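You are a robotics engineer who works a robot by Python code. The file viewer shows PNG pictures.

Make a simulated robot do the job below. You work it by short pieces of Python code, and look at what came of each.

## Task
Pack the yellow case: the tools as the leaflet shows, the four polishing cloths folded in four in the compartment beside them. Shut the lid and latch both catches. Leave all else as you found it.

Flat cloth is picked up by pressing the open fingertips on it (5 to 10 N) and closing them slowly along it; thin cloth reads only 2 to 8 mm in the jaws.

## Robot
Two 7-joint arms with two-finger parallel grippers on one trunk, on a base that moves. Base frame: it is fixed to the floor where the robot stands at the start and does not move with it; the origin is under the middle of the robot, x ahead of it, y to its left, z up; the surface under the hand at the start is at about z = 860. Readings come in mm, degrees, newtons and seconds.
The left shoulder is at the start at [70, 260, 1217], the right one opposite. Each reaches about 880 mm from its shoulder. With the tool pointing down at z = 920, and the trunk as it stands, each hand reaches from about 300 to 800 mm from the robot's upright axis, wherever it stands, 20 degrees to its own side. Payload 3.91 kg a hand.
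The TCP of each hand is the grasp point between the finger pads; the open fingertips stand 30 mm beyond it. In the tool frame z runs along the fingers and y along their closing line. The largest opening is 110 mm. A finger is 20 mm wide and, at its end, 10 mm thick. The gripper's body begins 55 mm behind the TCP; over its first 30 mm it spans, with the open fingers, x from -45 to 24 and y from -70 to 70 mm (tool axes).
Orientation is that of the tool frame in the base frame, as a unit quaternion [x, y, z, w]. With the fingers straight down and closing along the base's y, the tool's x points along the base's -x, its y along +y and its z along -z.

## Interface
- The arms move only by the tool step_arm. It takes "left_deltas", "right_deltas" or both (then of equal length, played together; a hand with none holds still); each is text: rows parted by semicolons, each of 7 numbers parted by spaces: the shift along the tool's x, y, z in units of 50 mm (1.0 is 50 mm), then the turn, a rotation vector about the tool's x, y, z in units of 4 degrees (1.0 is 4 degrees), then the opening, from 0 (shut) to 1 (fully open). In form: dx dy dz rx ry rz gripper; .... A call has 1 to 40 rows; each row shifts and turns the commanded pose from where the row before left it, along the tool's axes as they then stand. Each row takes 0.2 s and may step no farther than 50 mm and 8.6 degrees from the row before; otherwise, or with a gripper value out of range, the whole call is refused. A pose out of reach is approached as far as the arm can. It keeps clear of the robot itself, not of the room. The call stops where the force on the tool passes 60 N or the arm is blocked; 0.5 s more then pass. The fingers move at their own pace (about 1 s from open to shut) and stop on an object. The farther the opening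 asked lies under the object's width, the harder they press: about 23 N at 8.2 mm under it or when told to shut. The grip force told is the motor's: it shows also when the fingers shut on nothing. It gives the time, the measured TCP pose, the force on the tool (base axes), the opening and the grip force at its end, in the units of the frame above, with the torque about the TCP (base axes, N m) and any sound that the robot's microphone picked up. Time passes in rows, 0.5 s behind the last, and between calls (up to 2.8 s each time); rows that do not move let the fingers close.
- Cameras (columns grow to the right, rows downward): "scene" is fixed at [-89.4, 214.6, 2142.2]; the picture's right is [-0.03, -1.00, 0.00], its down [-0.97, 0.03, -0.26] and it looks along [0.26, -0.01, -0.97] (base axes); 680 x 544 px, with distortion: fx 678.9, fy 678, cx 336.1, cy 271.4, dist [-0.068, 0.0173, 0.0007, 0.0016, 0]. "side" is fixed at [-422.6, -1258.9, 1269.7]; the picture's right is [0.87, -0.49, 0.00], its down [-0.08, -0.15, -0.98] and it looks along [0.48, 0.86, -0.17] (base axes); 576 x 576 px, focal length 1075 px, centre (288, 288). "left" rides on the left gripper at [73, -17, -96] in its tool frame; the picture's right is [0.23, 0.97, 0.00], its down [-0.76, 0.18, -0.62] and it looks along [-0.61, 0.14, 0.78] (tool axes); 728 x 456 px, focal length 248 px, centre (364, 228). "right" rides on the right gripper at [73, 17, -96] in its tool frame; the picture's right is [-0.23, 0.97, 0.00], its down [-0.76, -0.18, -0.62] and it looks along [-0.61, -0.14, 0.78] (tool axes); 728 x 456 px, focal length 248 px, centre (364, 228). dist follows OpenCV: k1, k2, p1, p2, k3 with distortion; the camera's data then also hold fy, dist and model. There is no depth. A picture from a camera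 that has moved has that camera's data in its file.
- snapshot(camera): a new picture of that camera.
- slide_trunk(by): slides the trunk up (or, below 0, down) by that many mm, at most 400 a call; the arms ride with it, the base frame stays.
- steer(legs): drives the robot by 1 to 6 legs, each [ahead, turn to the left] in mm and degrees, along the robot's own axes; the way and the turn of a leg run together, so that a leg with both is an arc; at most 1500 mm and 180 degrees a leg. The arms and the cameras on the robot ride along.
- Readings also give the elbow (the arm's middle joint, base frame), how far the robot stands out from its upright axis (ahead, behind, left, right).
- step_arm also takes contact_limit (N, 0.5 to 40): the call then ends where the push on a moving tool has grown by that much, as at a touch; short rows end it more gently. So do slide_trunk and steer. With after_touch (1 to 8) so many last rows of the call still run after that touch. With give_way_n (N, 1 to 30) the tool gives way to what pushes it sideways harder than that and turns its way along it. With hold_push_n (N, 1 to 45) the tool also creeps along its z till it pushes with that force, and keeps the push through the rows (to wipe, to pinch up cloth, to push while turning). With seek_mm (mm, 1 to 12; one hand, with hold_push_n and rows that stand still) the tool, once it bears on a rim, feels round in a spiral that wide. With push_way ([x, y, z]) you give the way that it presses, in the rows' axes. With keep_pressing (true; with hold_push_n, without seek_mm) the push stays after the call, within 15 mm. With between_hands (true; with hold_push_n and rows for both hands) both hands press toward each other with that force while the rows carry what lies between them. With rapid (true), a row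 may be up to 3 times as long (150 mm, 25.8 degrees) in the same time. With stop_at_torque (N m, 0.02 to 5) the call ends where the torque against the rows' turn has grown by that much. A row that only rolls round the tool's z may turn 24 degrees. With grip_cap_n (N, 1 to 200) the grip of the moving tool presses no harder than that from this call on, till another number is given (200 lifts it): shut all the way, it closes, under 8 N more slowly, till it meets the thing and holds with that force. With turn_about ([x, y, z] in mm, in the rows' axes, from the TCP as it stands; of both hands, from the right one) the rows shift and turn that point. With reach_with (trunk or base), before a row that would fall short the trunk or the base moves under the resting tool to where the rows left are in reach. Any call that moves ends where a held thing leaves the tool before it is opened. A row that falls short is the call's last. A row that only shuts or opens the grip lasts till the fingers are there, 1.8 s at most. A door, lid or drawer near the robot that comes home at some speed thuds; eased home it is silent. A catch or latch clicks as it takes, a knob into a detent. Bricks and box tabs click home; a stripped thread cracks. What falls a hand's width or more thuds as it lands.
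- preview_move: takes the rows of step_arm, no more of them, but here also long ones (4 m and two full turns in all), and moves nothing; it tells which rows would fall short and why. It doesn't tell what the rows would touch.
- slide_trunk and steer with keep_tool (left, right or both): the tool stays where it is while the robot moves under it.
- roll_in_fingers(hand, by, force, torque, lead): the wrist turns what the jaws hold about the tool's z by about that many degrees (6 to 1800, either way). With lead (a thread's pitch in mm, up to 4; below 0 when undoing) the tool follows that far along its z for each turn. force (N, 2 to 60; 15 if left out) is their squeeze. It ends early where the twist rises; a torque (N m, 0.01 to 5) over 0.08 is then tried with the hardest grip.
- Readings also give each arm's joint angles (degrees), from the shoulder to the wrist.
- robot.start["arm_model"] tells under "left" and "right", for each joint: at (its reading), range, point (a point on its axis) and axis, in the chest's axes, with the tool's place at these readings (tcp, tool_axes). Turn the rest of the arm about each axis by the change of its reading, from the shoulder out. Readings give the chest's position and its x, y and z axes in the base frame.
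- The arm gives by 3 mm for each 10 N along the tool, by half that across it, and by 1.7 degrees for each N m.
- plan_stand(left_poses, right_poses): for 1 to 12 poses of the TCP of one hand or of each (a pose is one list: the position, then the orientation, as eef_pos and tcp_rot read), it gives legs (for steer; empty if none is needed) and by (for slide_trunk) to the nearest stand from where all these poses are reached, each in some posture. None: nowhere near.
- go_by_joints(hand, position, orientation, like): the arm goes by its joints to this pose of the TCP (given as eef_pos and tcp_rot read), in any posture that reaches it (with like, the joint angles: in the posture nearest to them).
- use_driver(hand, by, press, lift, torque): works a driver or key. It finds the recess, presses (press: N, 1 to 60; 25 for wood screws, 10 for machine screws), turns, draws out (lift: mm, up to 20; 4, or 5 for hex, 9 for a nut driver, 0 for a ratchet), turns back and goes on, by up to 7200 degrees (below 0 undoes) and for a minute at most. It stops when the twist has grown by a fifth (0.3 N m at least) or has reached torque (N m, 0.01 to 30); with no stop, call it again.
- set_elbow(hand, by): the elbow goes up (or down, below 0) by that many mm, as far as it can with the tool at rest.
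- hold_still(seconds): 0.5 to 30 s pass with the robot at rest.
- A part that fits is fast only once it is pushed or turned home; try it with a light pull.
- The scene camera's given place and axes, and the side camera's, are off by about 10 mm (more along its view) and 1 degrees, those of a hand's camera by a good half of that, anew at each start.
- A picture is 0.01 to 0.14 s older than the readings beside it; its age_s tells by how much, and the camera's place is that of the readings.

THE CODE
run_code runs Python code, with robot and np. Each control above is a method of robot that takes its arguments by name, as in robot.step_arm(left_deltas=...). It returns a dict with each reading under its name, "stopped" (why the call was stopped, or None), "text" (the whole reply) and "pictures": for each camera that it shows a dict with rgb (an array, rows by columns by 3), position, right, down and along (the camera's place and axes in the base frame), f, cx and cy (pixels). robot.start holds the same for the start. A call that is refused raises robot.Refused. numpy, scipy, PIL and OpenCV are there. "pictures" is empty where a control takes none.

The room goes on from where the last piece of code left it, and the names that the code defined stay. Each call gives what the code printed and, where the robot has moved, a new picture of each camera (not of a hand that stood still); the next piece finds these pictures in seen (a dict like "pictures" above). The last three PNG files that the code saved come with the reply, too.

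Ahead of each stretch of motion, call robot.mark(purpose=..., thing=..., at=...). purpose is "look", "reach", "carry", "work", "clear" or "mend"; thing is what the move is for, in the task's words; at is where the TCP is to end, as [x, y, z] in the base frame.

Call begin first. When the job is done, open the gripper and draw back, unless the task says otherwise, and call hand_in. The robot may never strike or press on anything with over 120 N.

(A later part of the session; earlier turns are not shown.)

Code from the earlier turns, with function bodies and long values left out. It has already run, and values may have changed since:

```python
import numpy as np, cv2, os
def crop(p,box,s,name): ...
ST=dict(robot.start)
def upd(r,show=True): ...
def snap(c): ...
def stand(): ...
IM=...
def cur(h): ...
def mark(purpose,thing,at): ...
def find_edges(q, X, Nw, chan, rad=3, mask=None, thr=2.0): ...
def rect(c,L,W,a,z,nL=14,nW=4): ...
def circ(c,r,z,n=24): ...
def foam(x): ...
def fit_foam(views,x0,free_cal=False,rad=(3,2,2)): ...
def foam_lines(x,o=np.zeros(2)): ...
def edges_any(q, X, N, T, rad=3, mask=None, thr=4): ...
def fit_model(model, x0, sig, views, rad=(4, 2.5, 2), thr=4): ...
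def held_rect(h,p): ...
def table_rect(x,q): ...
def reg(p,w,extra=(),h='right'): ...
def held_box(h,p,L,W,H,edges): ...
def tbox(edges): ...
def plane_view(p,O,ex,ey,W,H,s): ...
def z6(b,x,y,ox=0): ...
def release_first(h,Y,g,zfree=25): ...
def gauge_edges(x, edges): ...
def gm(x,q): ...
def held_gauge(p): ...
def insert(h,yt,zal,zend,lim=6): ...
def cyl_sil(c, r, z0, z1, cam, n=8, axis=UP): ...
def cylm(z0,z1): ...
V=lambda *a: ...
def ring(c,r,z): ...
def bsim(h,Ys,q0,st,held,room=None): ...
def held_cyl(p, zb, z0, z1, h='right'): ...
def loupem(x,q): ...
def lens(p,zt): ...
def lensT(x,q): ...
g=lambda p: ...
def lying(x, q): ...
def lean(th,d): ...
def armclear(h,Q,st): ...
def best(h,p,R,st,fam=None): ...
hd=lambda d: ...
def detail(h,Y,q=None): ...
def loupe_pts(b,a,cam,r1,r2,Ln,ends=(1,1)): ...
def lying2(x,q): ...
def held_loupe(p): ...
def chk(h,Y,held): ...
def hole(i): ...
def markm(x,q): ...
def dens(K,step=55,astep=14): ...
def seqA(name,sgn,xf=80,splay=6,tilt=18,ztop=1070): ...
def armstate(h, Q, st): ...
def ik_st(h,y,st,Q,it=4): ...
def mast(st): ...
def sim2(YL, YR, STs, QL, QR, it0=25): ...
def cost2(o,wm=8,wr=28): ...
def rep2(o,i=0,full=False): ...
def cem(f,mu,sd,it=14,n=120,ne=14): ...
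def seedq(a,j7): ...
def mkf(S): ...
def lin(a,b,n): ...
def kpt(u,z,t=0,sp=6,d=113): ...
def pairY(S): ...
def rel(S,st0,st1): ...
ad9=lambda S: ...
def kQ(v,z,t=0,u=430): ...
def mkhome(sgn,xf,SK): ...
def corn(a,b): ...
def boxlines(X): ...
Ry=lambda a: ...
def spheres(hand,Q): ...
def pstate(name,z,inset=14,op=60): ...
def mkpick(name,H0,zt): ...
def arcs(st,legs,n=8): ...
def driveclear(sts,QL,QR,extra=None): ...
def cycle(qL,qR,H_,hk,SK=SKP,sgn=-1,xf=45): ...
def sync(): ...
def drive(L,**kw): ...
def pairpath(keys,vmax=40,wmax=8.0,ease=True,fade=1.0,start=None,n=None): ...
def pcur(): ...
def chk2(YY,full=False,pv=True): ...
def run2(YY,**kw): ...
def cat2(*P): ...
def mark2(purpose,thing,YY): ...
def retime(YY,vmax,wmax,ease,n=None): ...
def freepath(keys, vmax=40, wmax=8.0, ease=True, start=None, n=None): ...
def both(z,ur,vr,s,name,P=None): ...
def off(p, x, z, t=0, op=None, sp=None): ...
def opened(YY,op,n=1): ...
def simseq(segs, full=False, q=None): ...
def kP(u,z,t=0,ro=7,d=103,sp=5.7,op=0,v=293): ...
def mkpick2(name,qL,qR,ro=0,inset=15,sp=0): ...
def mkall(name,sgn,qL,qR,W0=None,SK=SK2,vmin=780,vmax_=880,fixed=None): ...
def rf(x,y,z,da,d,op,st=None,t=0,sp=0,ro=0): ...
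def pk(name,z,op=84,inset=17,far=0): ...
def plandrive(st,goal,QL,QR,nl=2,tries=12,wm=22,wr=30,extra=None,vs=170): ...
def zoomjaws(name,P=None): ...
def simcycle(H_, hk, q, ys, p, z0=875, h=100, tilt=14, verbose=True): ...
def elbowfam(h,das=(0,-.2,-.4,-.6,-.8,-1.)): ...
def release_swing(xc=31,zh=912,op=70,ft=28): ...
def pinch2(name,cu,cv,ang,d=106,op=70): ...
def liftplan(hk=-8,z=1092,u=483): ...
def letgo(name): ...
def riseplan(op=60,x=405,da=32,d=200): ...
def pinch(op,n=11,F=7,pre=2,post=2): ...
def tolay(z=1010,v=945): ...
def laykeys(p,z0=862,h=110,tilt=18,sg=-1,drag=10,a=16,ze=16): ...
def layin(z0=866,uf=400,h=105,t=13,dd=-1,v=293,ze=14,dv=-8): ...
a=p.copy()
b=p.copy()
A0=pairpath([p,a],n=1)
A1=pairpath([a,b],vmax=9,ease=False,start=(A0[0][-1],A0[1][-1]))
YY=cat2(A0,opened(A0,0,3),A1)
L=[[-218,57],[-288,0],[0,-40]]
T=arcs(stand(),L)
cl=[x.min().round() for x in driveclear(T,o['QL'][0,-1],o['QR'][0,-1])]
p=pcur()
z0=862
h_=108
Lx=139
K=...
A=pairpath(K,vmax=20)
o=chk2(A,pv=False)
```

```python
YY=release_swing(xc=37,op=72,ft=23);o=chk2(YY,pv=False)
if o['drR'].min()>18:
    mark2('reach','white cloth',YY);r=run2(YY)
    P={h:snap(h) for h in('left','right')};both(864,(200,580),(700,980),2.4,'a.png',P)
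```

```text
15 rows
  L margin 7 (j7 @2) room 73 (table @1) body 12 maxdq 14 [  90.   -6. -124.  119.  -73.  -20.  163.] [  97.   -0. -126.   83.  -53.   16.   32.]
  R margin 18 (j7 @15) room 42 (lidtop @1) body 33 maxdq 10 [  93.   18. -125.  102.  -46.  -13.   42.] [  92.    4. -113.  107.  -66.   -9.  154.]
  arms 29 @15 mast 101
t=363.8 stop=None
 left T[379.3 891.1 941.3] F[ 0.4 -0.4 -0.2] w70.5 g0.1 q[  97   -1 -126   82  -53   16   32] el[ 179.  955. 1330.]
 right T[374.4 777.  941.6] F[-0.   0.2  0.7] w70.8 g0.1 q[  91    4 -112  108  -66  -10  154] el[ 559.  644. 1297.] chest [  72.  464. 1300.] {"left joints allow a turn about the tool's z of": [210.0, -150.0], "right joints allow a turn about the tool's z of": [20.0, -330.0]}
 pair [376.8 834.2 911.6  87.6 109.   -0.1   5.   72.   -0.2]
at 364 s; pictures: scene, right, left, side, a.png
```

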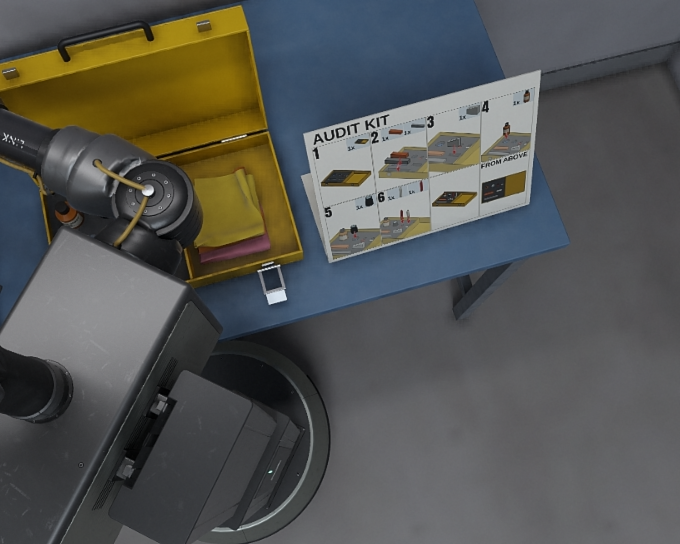

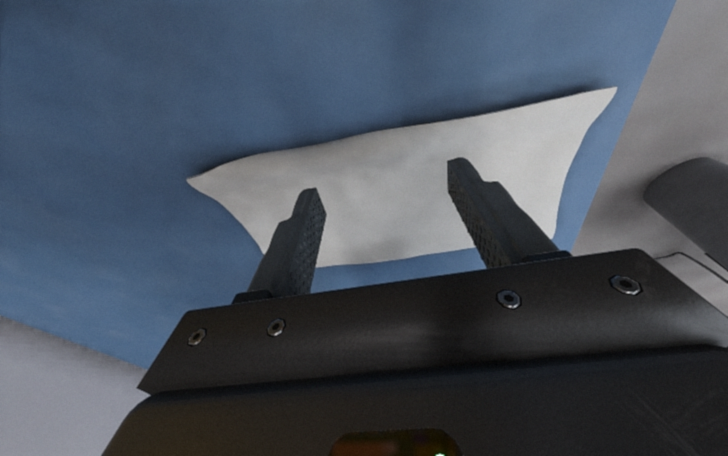

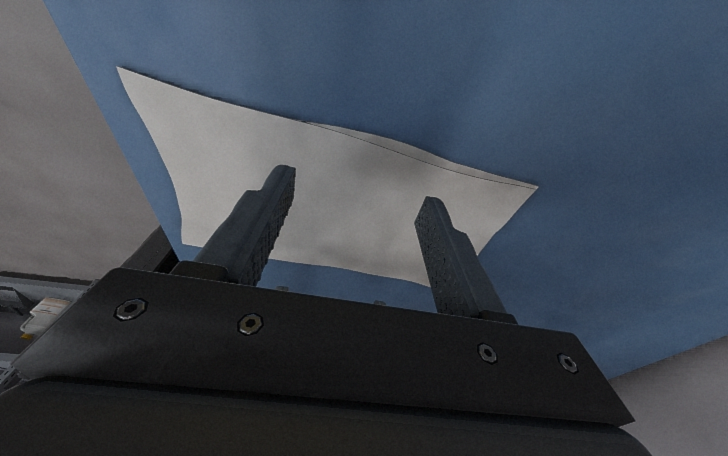

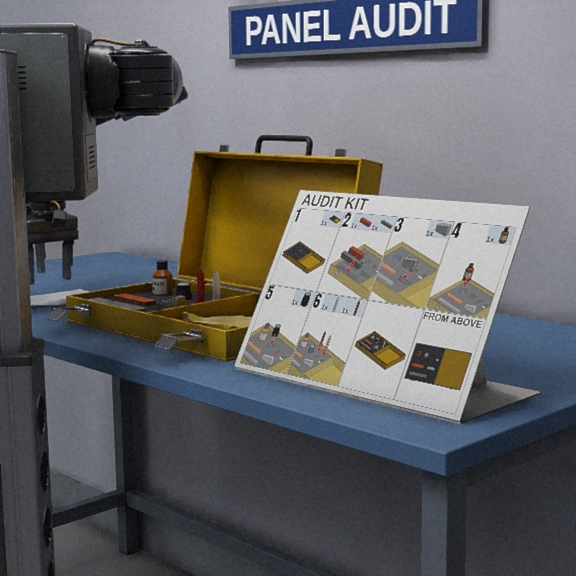

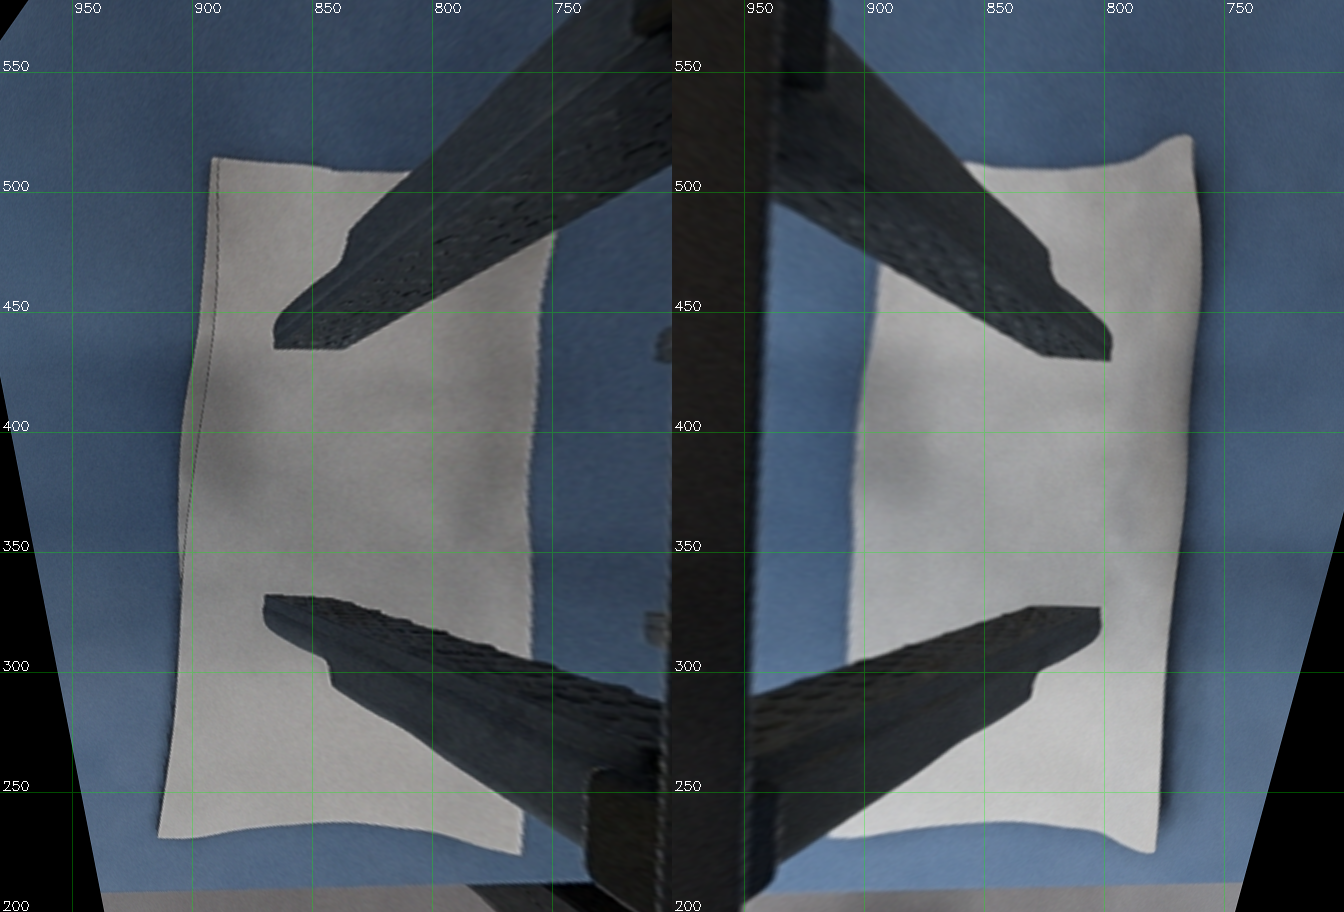

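```python
pinch2('white cloth',373.3,832.5,86.8,d=105,op=72)
```

```text
t=365.4 stop=None
 left T[376.1 885.5 897.9] F[ 0.  -0.2  0.1] w70.5 g0.0 q[  87    1 -116   79  -64    4   26] el[ 175.  959. 1266.]
 right T[370.5 778.4 898.3] F[-0.3  0.2  0.7] w70.8 g0.1 q[  87    2 -116  102  -63  -11  152] el[ 548.  651. 1266.] chest [  72.  464. 1297.] {"left joints allow a turn about the tool's z of": [30.0, -150.0], "right joints allow a turn about the tool's z of": [20.0, -330.0]}
 pair [373.4 832.5 868.1  87.1 104.4   0.1   2.7  72.   -1. ]
t=377.9 stop=None
 left T[375.7 884.6 892.6] F[-0.6 -2.6  7. ] w3.9 g22.8 q[  86    1 -116   78  -63    3   25] el[ 174.  959. 1261.]
 right T[370.2 778.8 892.6] F[0.4 2.7 6.9] w3.9 g8.5 q[  86    2 -116  101  -63  -12  151] el[ 549.  651. 1260.] chest [  71.  462. 1297.] {"left joints allow a turn about the tool's z of": [30.0, -160.0], "right joints allow a turn about the tool's z of": [20.0, -330.0]}
 pair [373.  832.2 862.6  87.  103.    0.1   2.9   0.   -1. ]
at 378 s; pictures: scene, right, left, side, b.png, a.png
```

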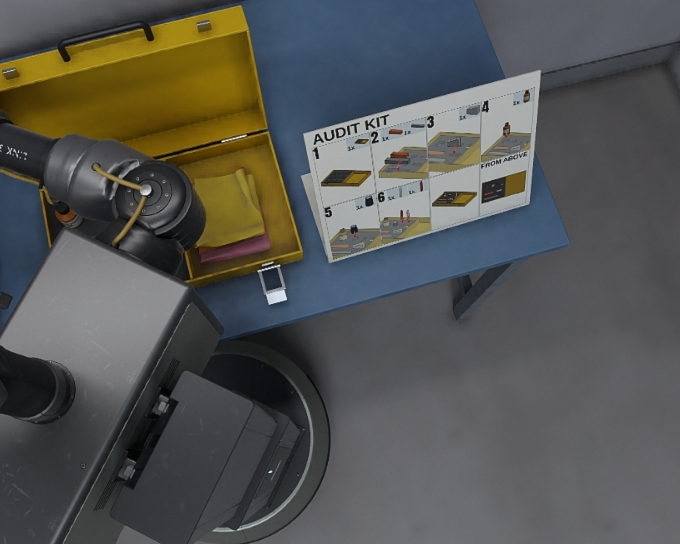

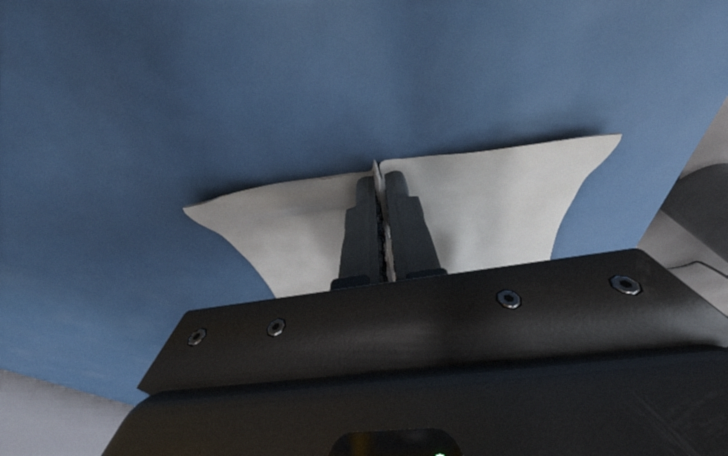

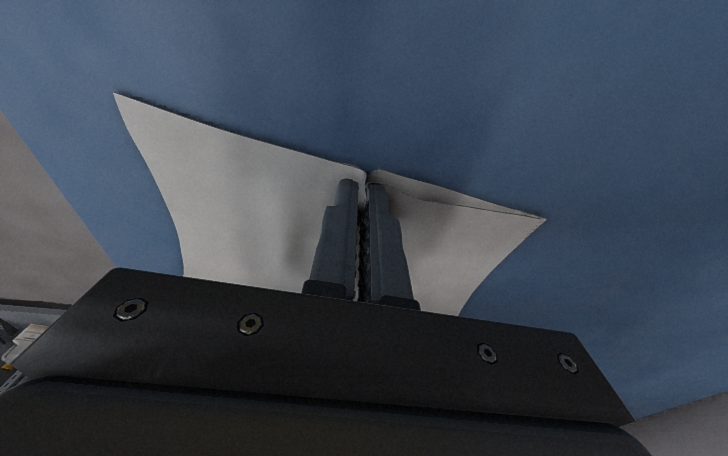

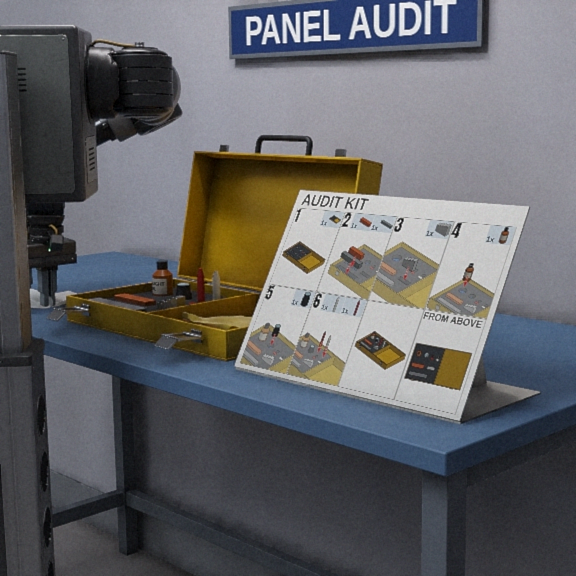

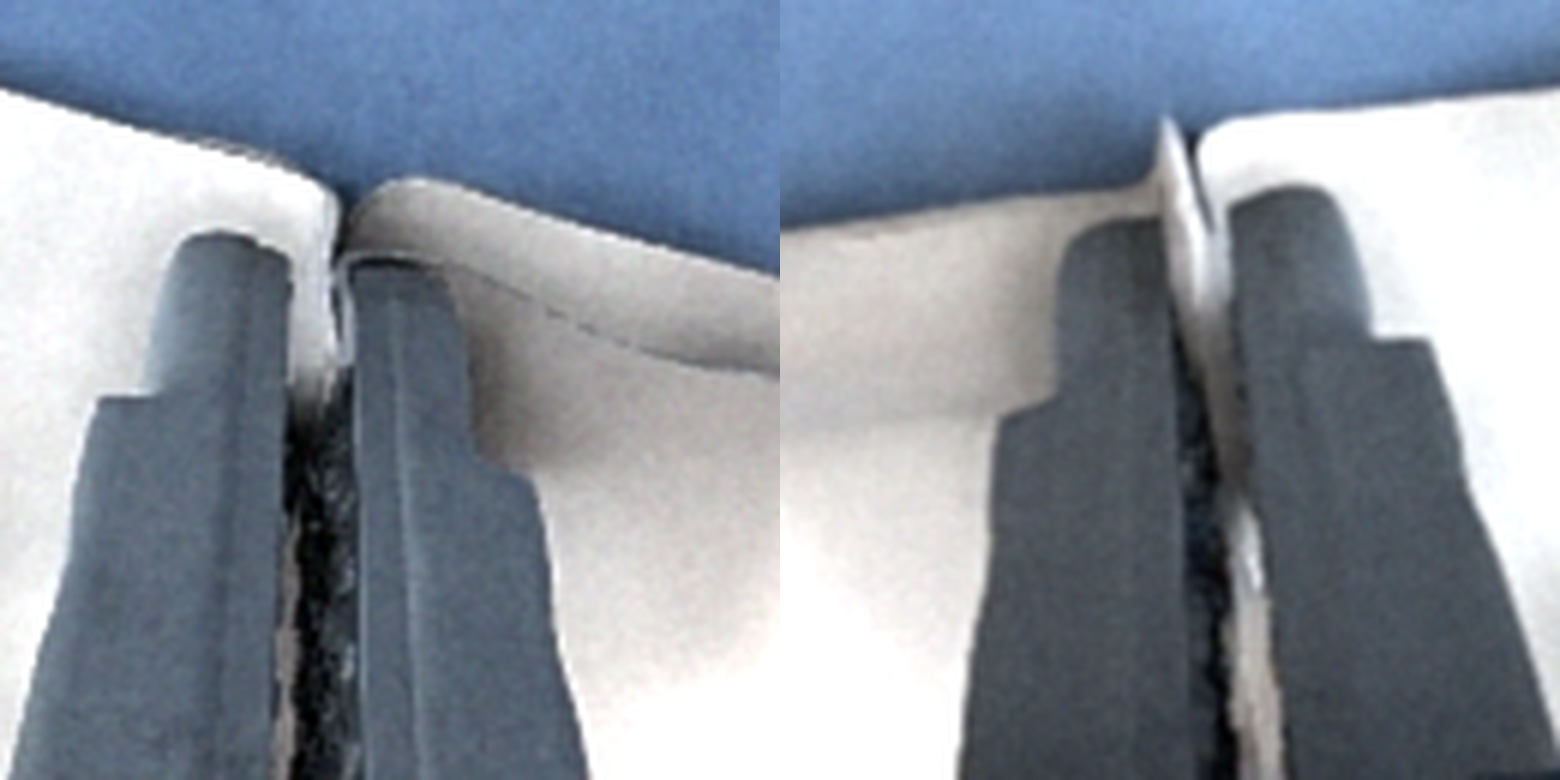

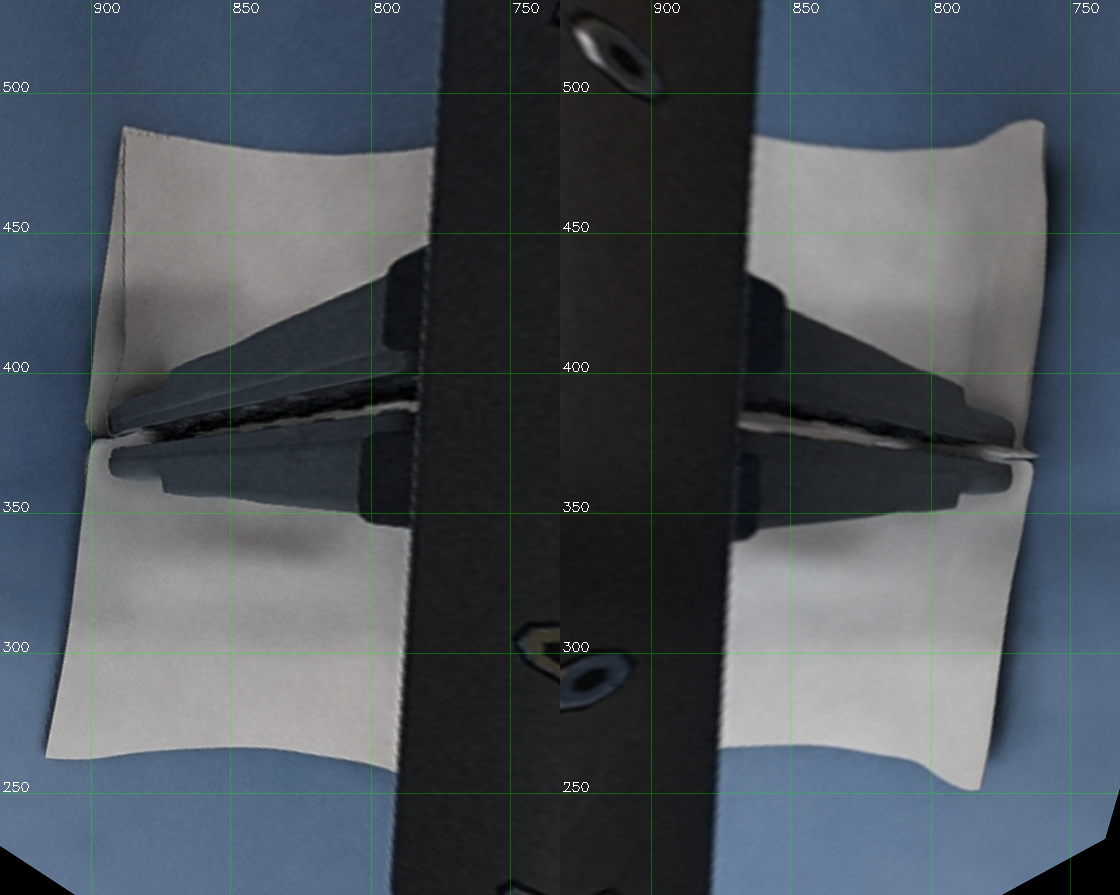

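```python
A,H_,K_=liftplan(-11,z=1098);T=arcs(H_,[[0,K_[2]-H_[2]]],8);o,ys=simseq([(A,H_),('drive',T)])
mark2('carry','white cloth',A);r=run2(A)
if min(ST['left_grip_width'],ST['right_grip_width'])>2.5:
    mark('carry','white cloth',[483,238,1126]);r=drive([[0,-10.4-stand()[2]]]);print(pcur().round(1))
    P={h:snap(h) for h in('left','right','scene','side')};both(895,(330,590),(170,390),3.4,'a.png',P);crop(P['scene'],(140,110,310,290),6,'b.png');crop(g(P['side']),(180,170,300,350),6,'c.png')
```

```text
L margin 4 (j5 @17) room 70 (lidtop @22) body 26 maxdq 11 [  87.    1. -116.   78.  -63.    3.   25.] [103.   3. -87. 110. -80.   8. 121.]
  R margin 12 (j5 @16) room 39 (lidtop @21) body 30 maxdq 9 [  86.    2. -116.  101.  -63.  -12.  151.] [ 117.   20. -107.  119.  -72.   18.   86.]
  arms 11 @0 mast 102
t=381.9 stop=None
 left T[ 367.3  769.5 1123.4] F[ 0.2 -0.5 -1. ] w3.9 g22.9 q[109   3 -96 110 -70  10 123] el[ 154.  954. 1419.]
 right T[ 462.2  719.6 1124.7] F[-0.2  0.5  0.6] w3.9 g8.5 q[ 118   19 -111  119  -69   18   86] el[ 599.  545. 1465.] chest [  72.  463. 1299.] {"left joints allow a turn about the tool's z of": [180.0, -50.0], "right joints allow a turn about the tool's z of": [80.0, -260.0]}
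 pair [ 417.5  743.  1094.3  152.1  102.6   -0.     4.5    0.     6. ]
t=385.6 stop=None
 left T[ 485.   360.4 1123.5] F[-0.4 -0.4 -0.1] w3.9 g22.9 q[109   3 -96 110 -70  10 123] el[ 537.  638. 1419.]
 right T[ 489.   253.1 1124.5] F[0.4 0.2 0.4] w3.9 g8.1 q[ 118   19 -111  119  -69   18   87] el[ 406.   47. 1464.] chest [  72.  463. 1299.] 
stand [  72.2  462.7   -9.6 1299.5]
[ 487.2  303.7 1094.3   92.   102.6    0.2    4.6    0.     6. ]
at 386 s; pictures: scene, right, left, side, a.png, b.png, c.png
```

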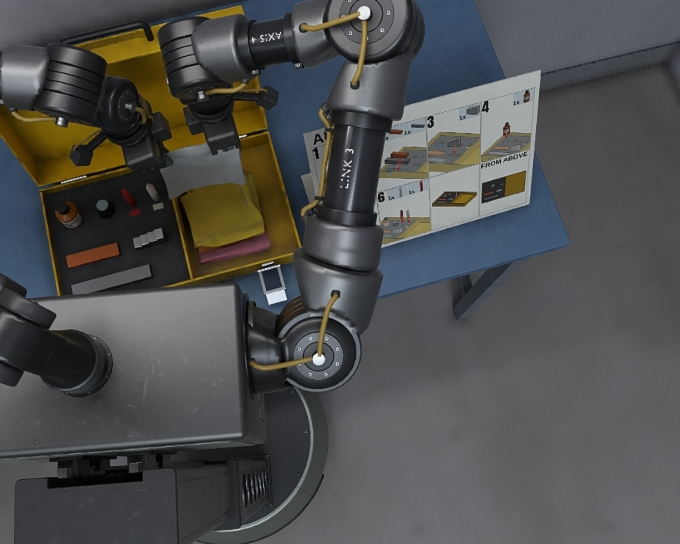

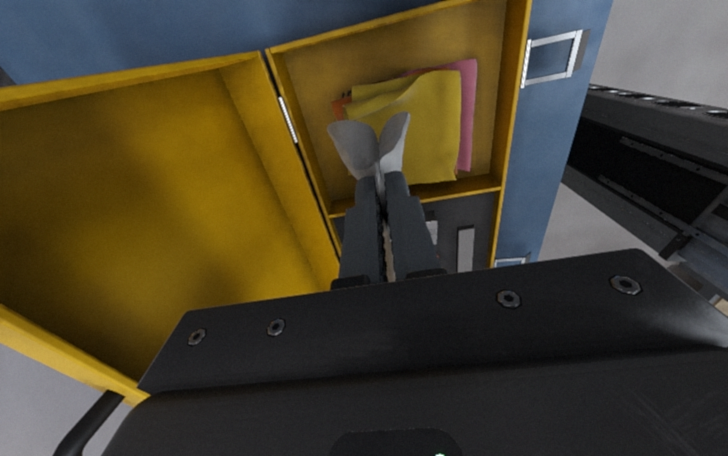

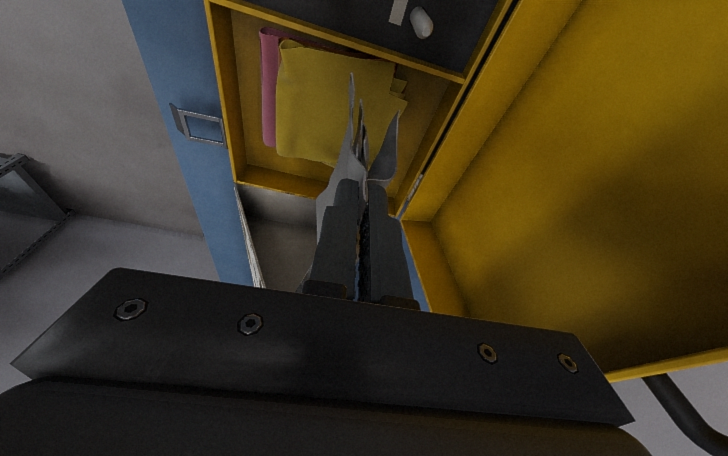

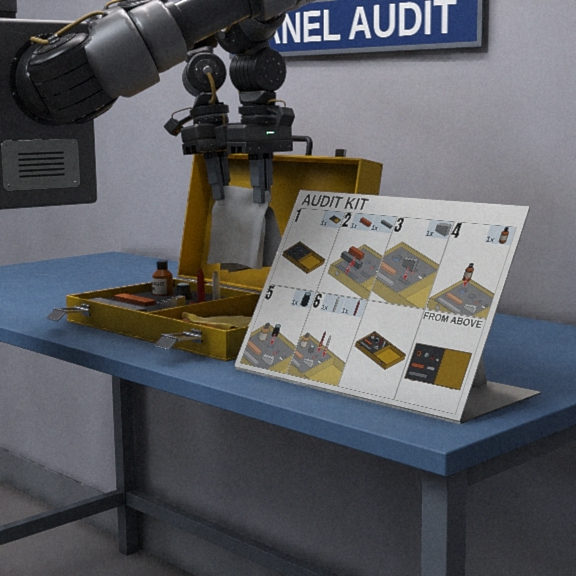

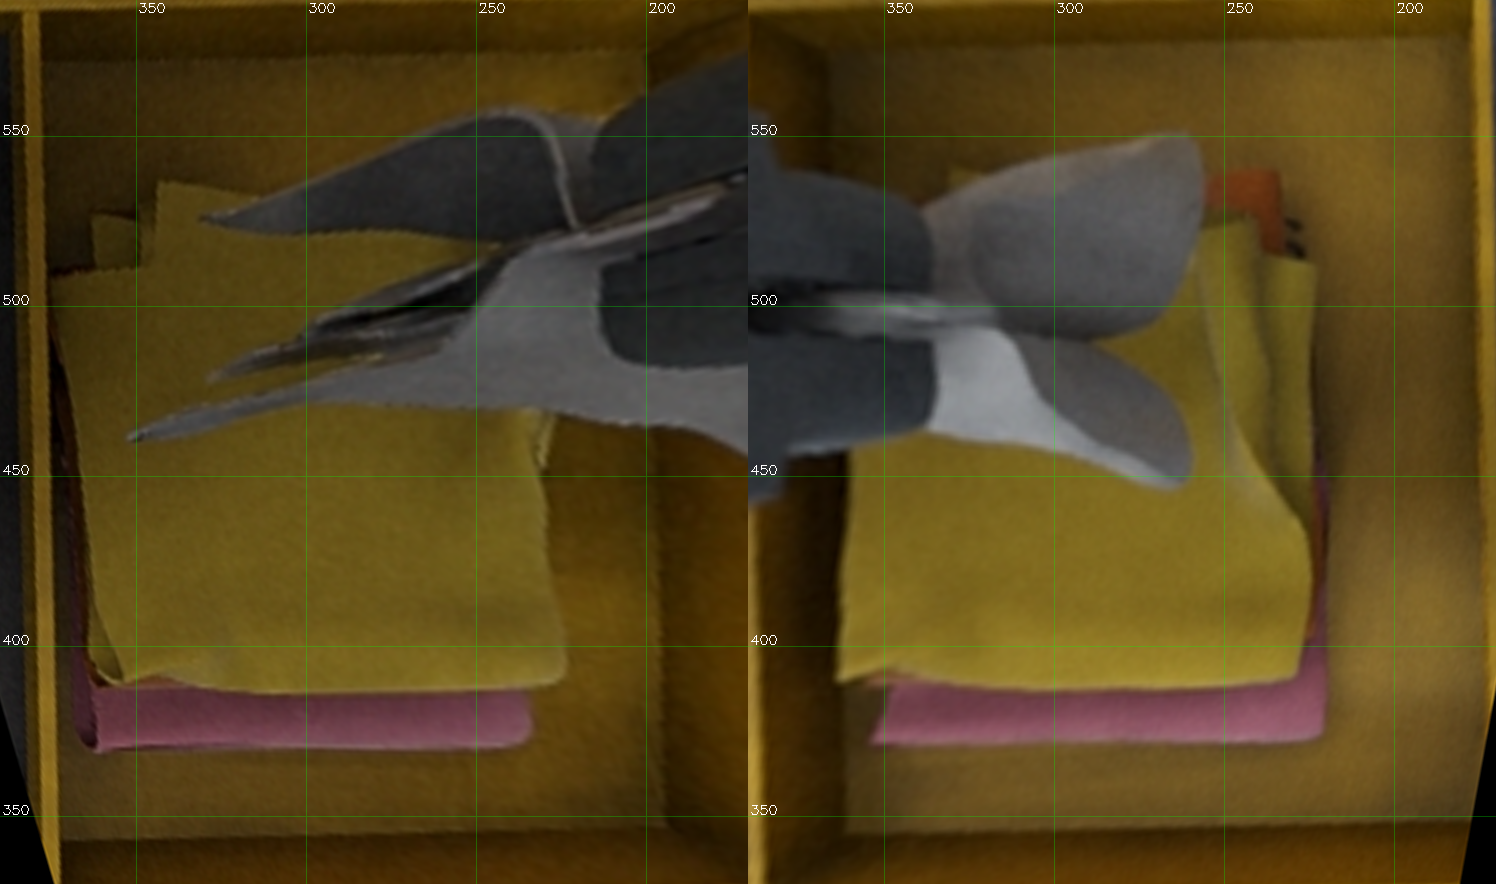

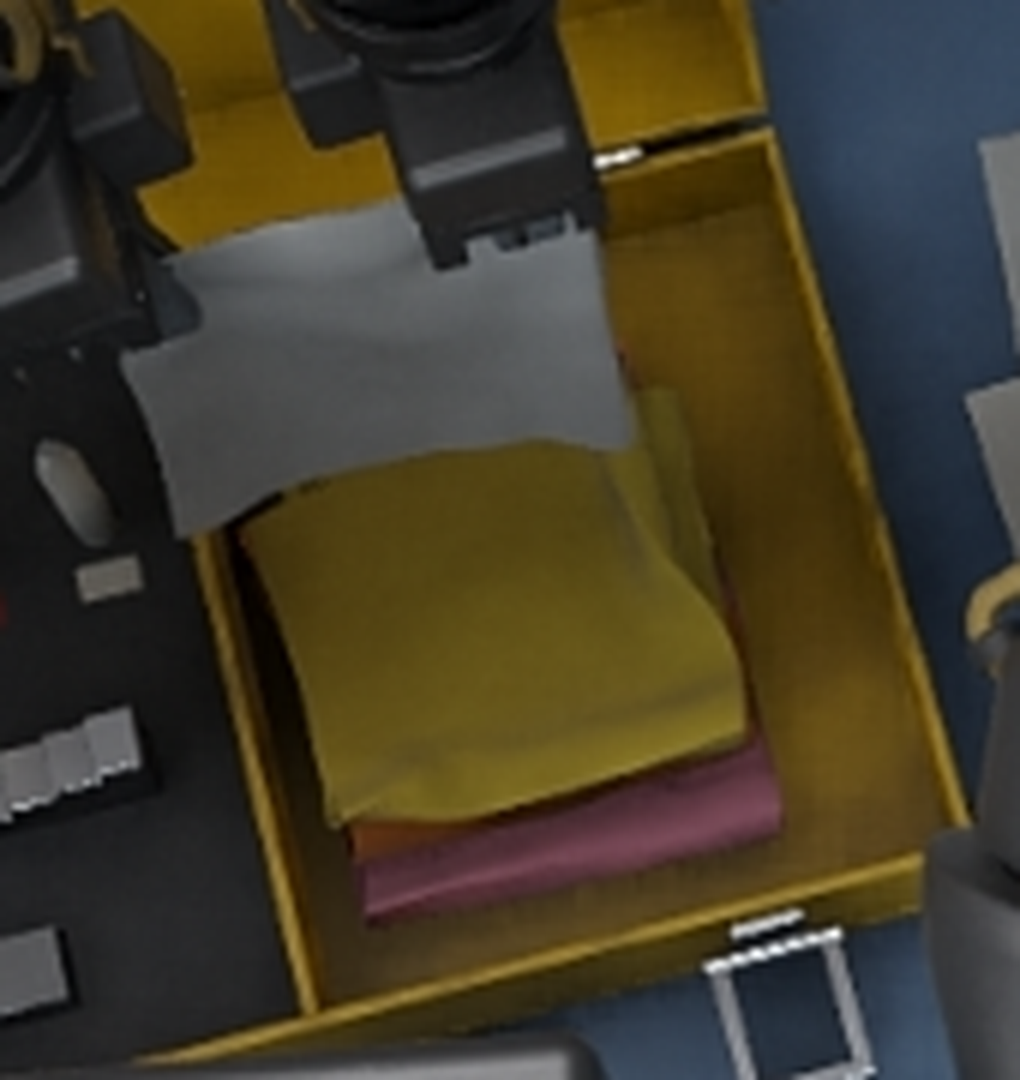

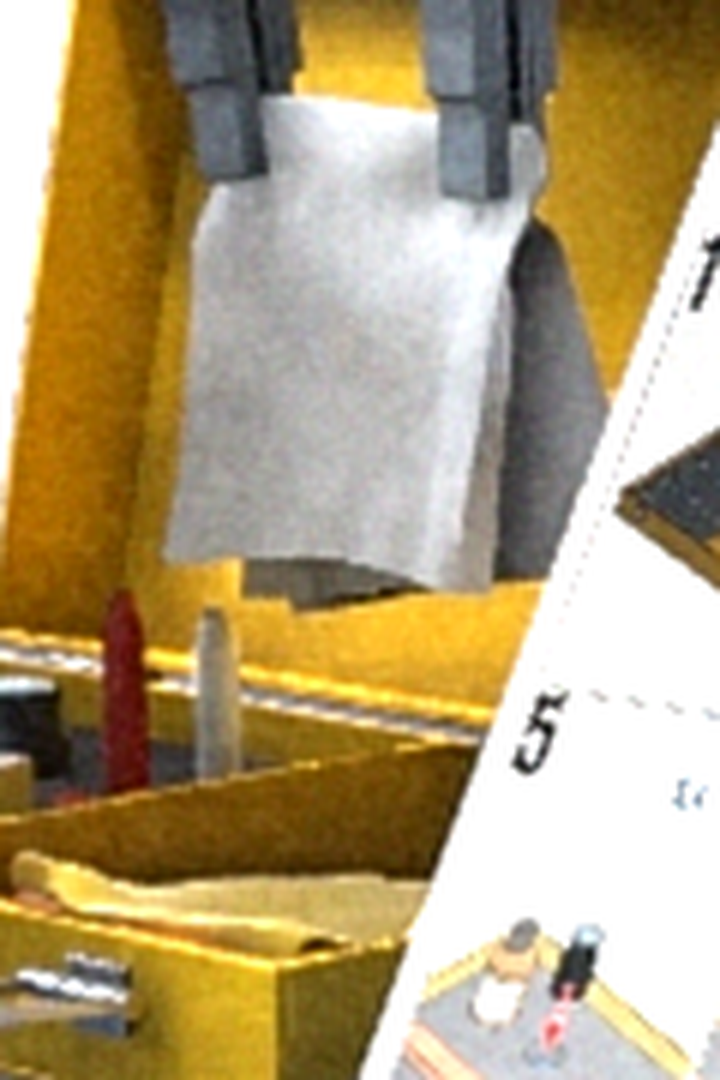

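```python
print(np.round(pcur(),1))
YY=layin(z0=895,uf=424,h=108,v=293,ze=15)
o=chk2(YY)
```

```text
[ 487.2  303.7 1094.3   92.   102.6    0.2    4.6    0.     6. ]
16 rows
  L margin 11 (j2 @16) room 24 (lidtop @5) body 2 maxdq 4 [109.   3. -96. 110. -70.  10. 123.] [  90.  -12. -114.  116.  -69.  -28.  136.]
  R margin 10 (j4 @16) room 11 (leaflet @9) body 53 maxdq 5 [ 118.   19. -111.  119.  -69.   18.   87.] [  95.   15. -126.  134.  -65.  -32.  104.]
  arms 19 @0 mast 180
every row is in reach
at 386 s; pictures: scene, side
```

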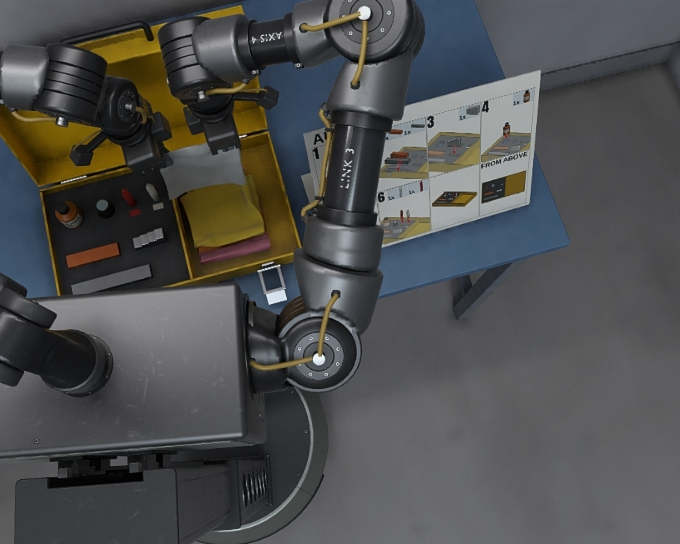

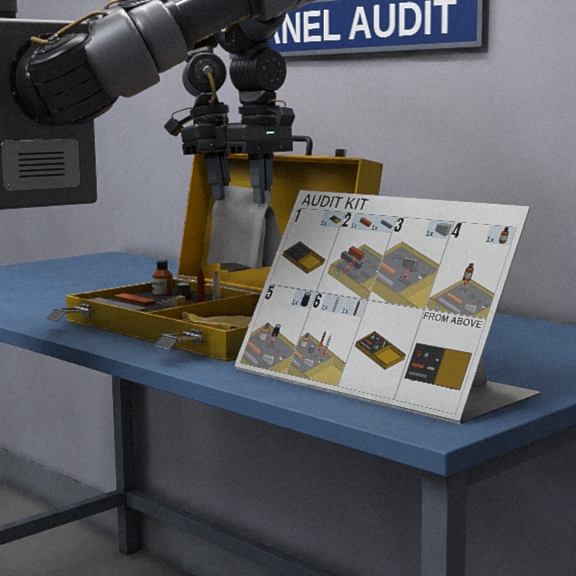

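```python
mark2('carry','white cloth',YY); r=run2(YY); print(r['text'][:900])
```

```text
t=390.0 stop=None
 left T[415.8 349.6 938.8] F[ 0.  -0.4  0. ] w3.9 g23.2 q[  90  -12 -114  116  -69  -28  136] el[ 526.  542. 1287.]
 right T[418.2 242.3 938.9] F[0.5 0.4 0.4] w3.9 g8.8 q[  95   14 -126  134  -65  -32  104] el[ 454.   64. 1315.] chest [  72.  463. 1300.] {"left joints allow a turn about the tool's z of": [180.0, -40.0], "right joints allow a turn about the tool's z of": [60.0, -270.0]}
 pair [423.7 292.5 910.   91.5 101.6  12.9   5.5   0.    7. ]
clock: 390.0
left_eef_pos: [318.9, 439.8, 938.8]
left_tcp_rot: [0.608, 0.779, 0.022, 0.153]
left_ft_force: [0.1, -0.4, 0.0]
left_moment: [0.06, 0.03, 0.03]
left_grip_width: 3.9
left_gripper_force: 23.2
left_joint angles: [90.0, -12.2, -114.1, 115.6, -68.6, -27.9, 135.5]
left_elbow: [379.0, 653.0, 1287.0]
right_eef_pos: [347.2, 336.3, 938.9]
right_tcp_rot: [0.789, -0.604, 0.079, -0.083]
right_ft_force: [0.4, 0.5, 0.4]
right_moment: [-0.05, 0.05, -0.01]
right_grip_width: 3.9
right_gripper_force: 8.8
right_joint angles: [95.1, 14.4, -125.8, 134.3, -65.4, -31.8, 104.5]
right_elbow: [425.0, 172.0, 1315.0]
left joints allow a turn about the tool's z of: [180.0, -40.0]
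right joints allow a turn about the tool's z of: [60.0, -270.0]
trunk travel left (down, up): [-810.0, 130.0]
robot x, y, heading: [-42.4, 469.3, 4.7]
stands out: [510.0, 280.0, 330.0, 410.0]
chest position: [-42.0, 466.6, 1299.6
at 390 s; pictures: scene, right, left, side
```

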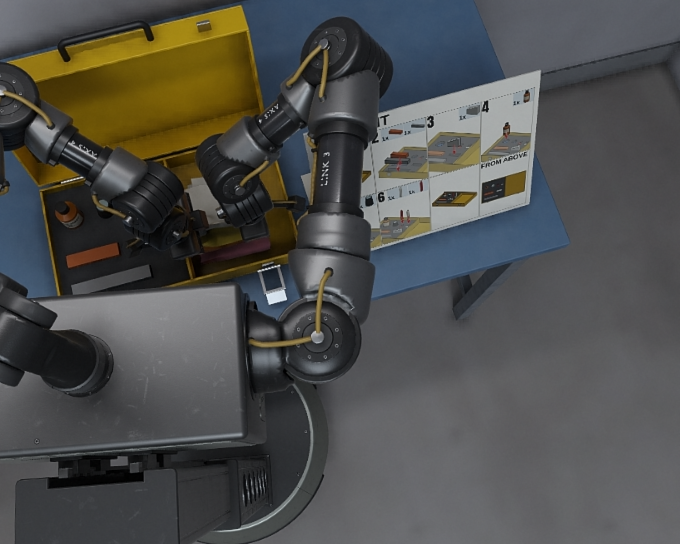

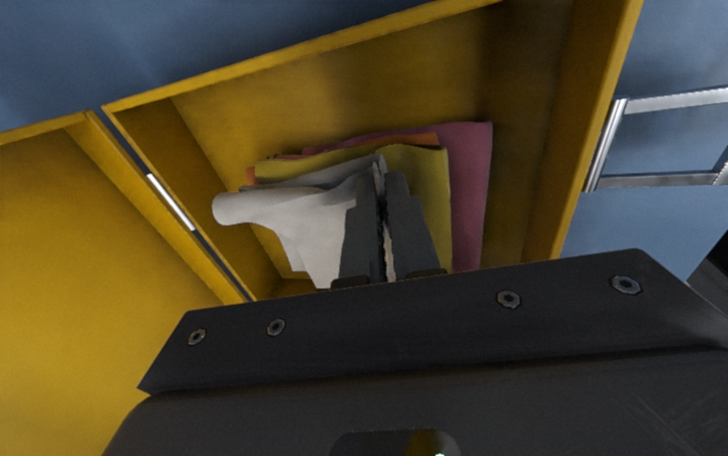

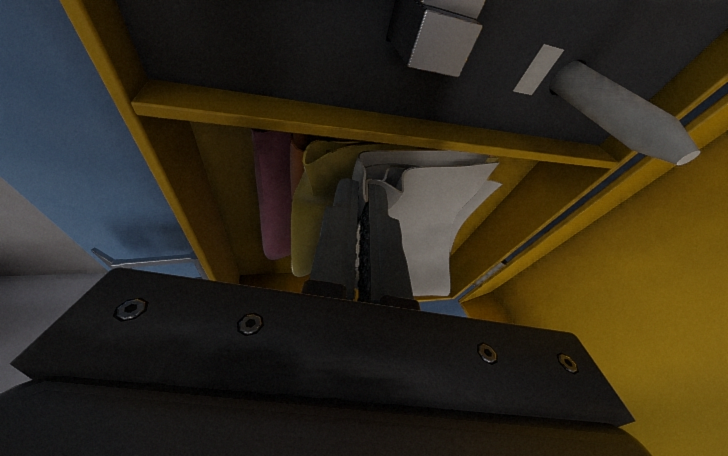

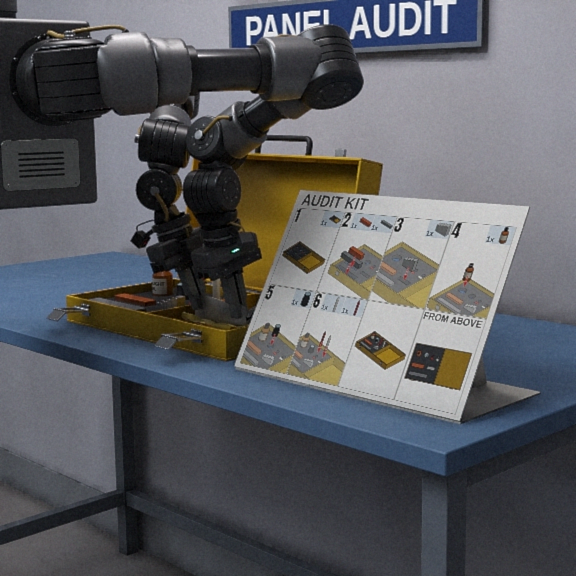

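```python
from PIL import Image
a=seen['right']['rgb'][90:300,180:520]; b=seen['left']['rgb'][100:310,220:560]
im=np.vstack([a,np.clip(b.astype(float)*1.8,0,255).astype(np.uint8)])
Image.fromarray(im).resize((im.shape[1]*3,im.shape[0]*3),Image.BICUBIC).save('z.png')
```

```text
at 390 s; pictures: z.png
```

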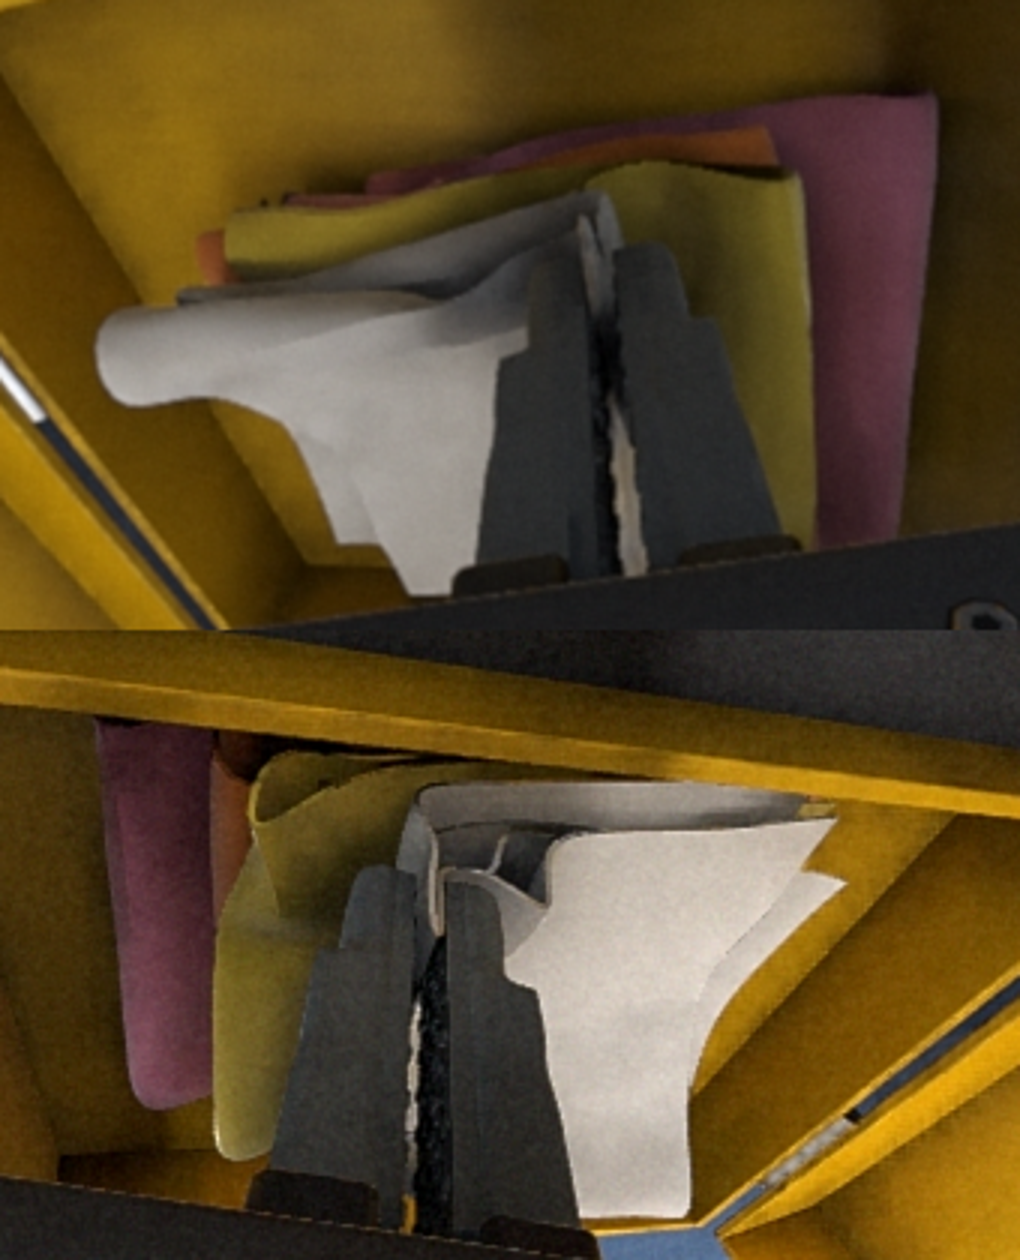

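```python
letgo('white cloth')
```

```text
5 rows
  L margin 10 (j2 @2) room 57 (case @1) body 1 maxdq 5 [  90.  -12. -114.  116.  -69.  -28.  135.] [  96.   -6. -105.  121.  -68.  -16.  135.]
  R margin 4 (j4 @3) room 24 (leaflet @0) body 51 maxdq 9 [  95.   14. -126.  134.  -65.  -32.  105.] [ 105.   17. -120.  136.  -64.  -12.  103.]
  arms 18 @2 mast 181
t=392.4 stop=None
 left T[411.7 360.4 998.7] F[-0.3 -0.  -0.5] w45.9 g0.2 q[  95   -6 -105  121  -68  -16  135] el[ 541.  581. 1327.]
 right T[ 415.1  242.3 1000. ] F[-0.1  0.   0.6] w45.9 g0.0 q[ 104   18 -120  136  -64  -12  102] el[ 438.   47. 1377.] chest [  72.  463. 1300.] {"left joints allow a turn about the tool's z of": [310.0, -30.0], "right joints allow a turn about the tool's z of": [70.0, -270.0]}
 pair [416.1 297.7 969.9  91.6 112.    5.    5.9  46.    7.1]
at 392 s; pictures: scene, right, left, side
```

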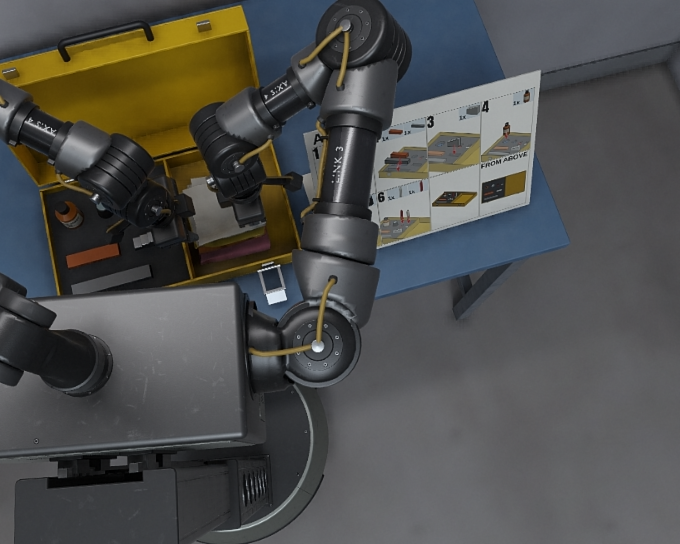

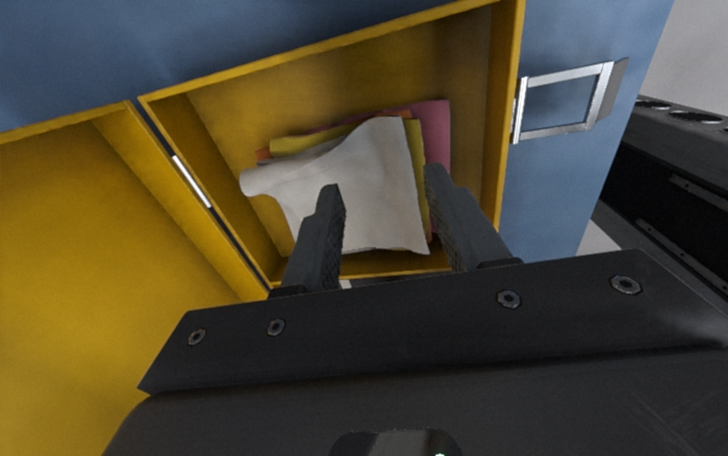

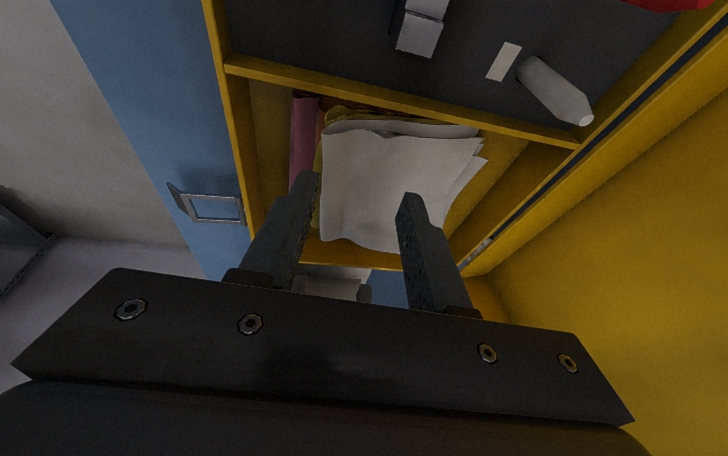

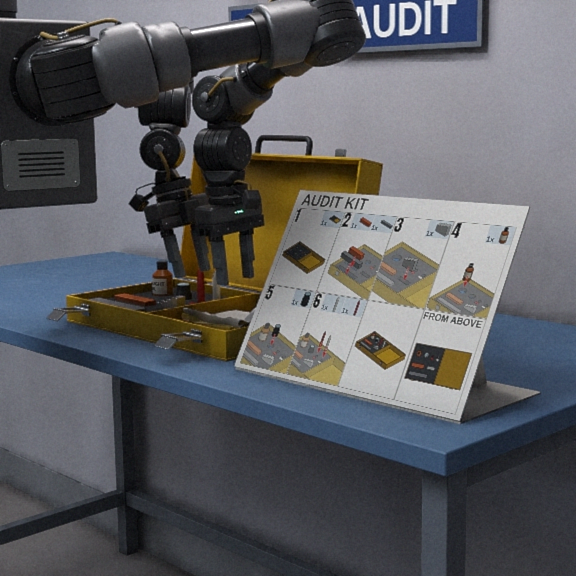

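```python
IM['Lw']=('left',seen['left']);IM['Rw']=('right',seen['right']);IM['Sw']=('scene',seen['scene']);IM['Sdw']=('side',seen['side'])
a=seen['right']['rgb'][80:290,200:540]; b=seen['left']['rgb'][70:280,220:560]
im=np.vstack([a,np.clip(b.astype(float)*1.8,0,255).astype(np.uint8)])
Image.fromarray(im).resize((im.shape[1]*3,im.shape[0]*3),Image.BICUBIC).save('z.png')
both(905,(320,600),(160,420),2.2,'o.png')
crop(seen['side'],(120,270,280,370),6,'s.png')
```

```text
at 392 s; pictures: z.png, o.png, s.png
```

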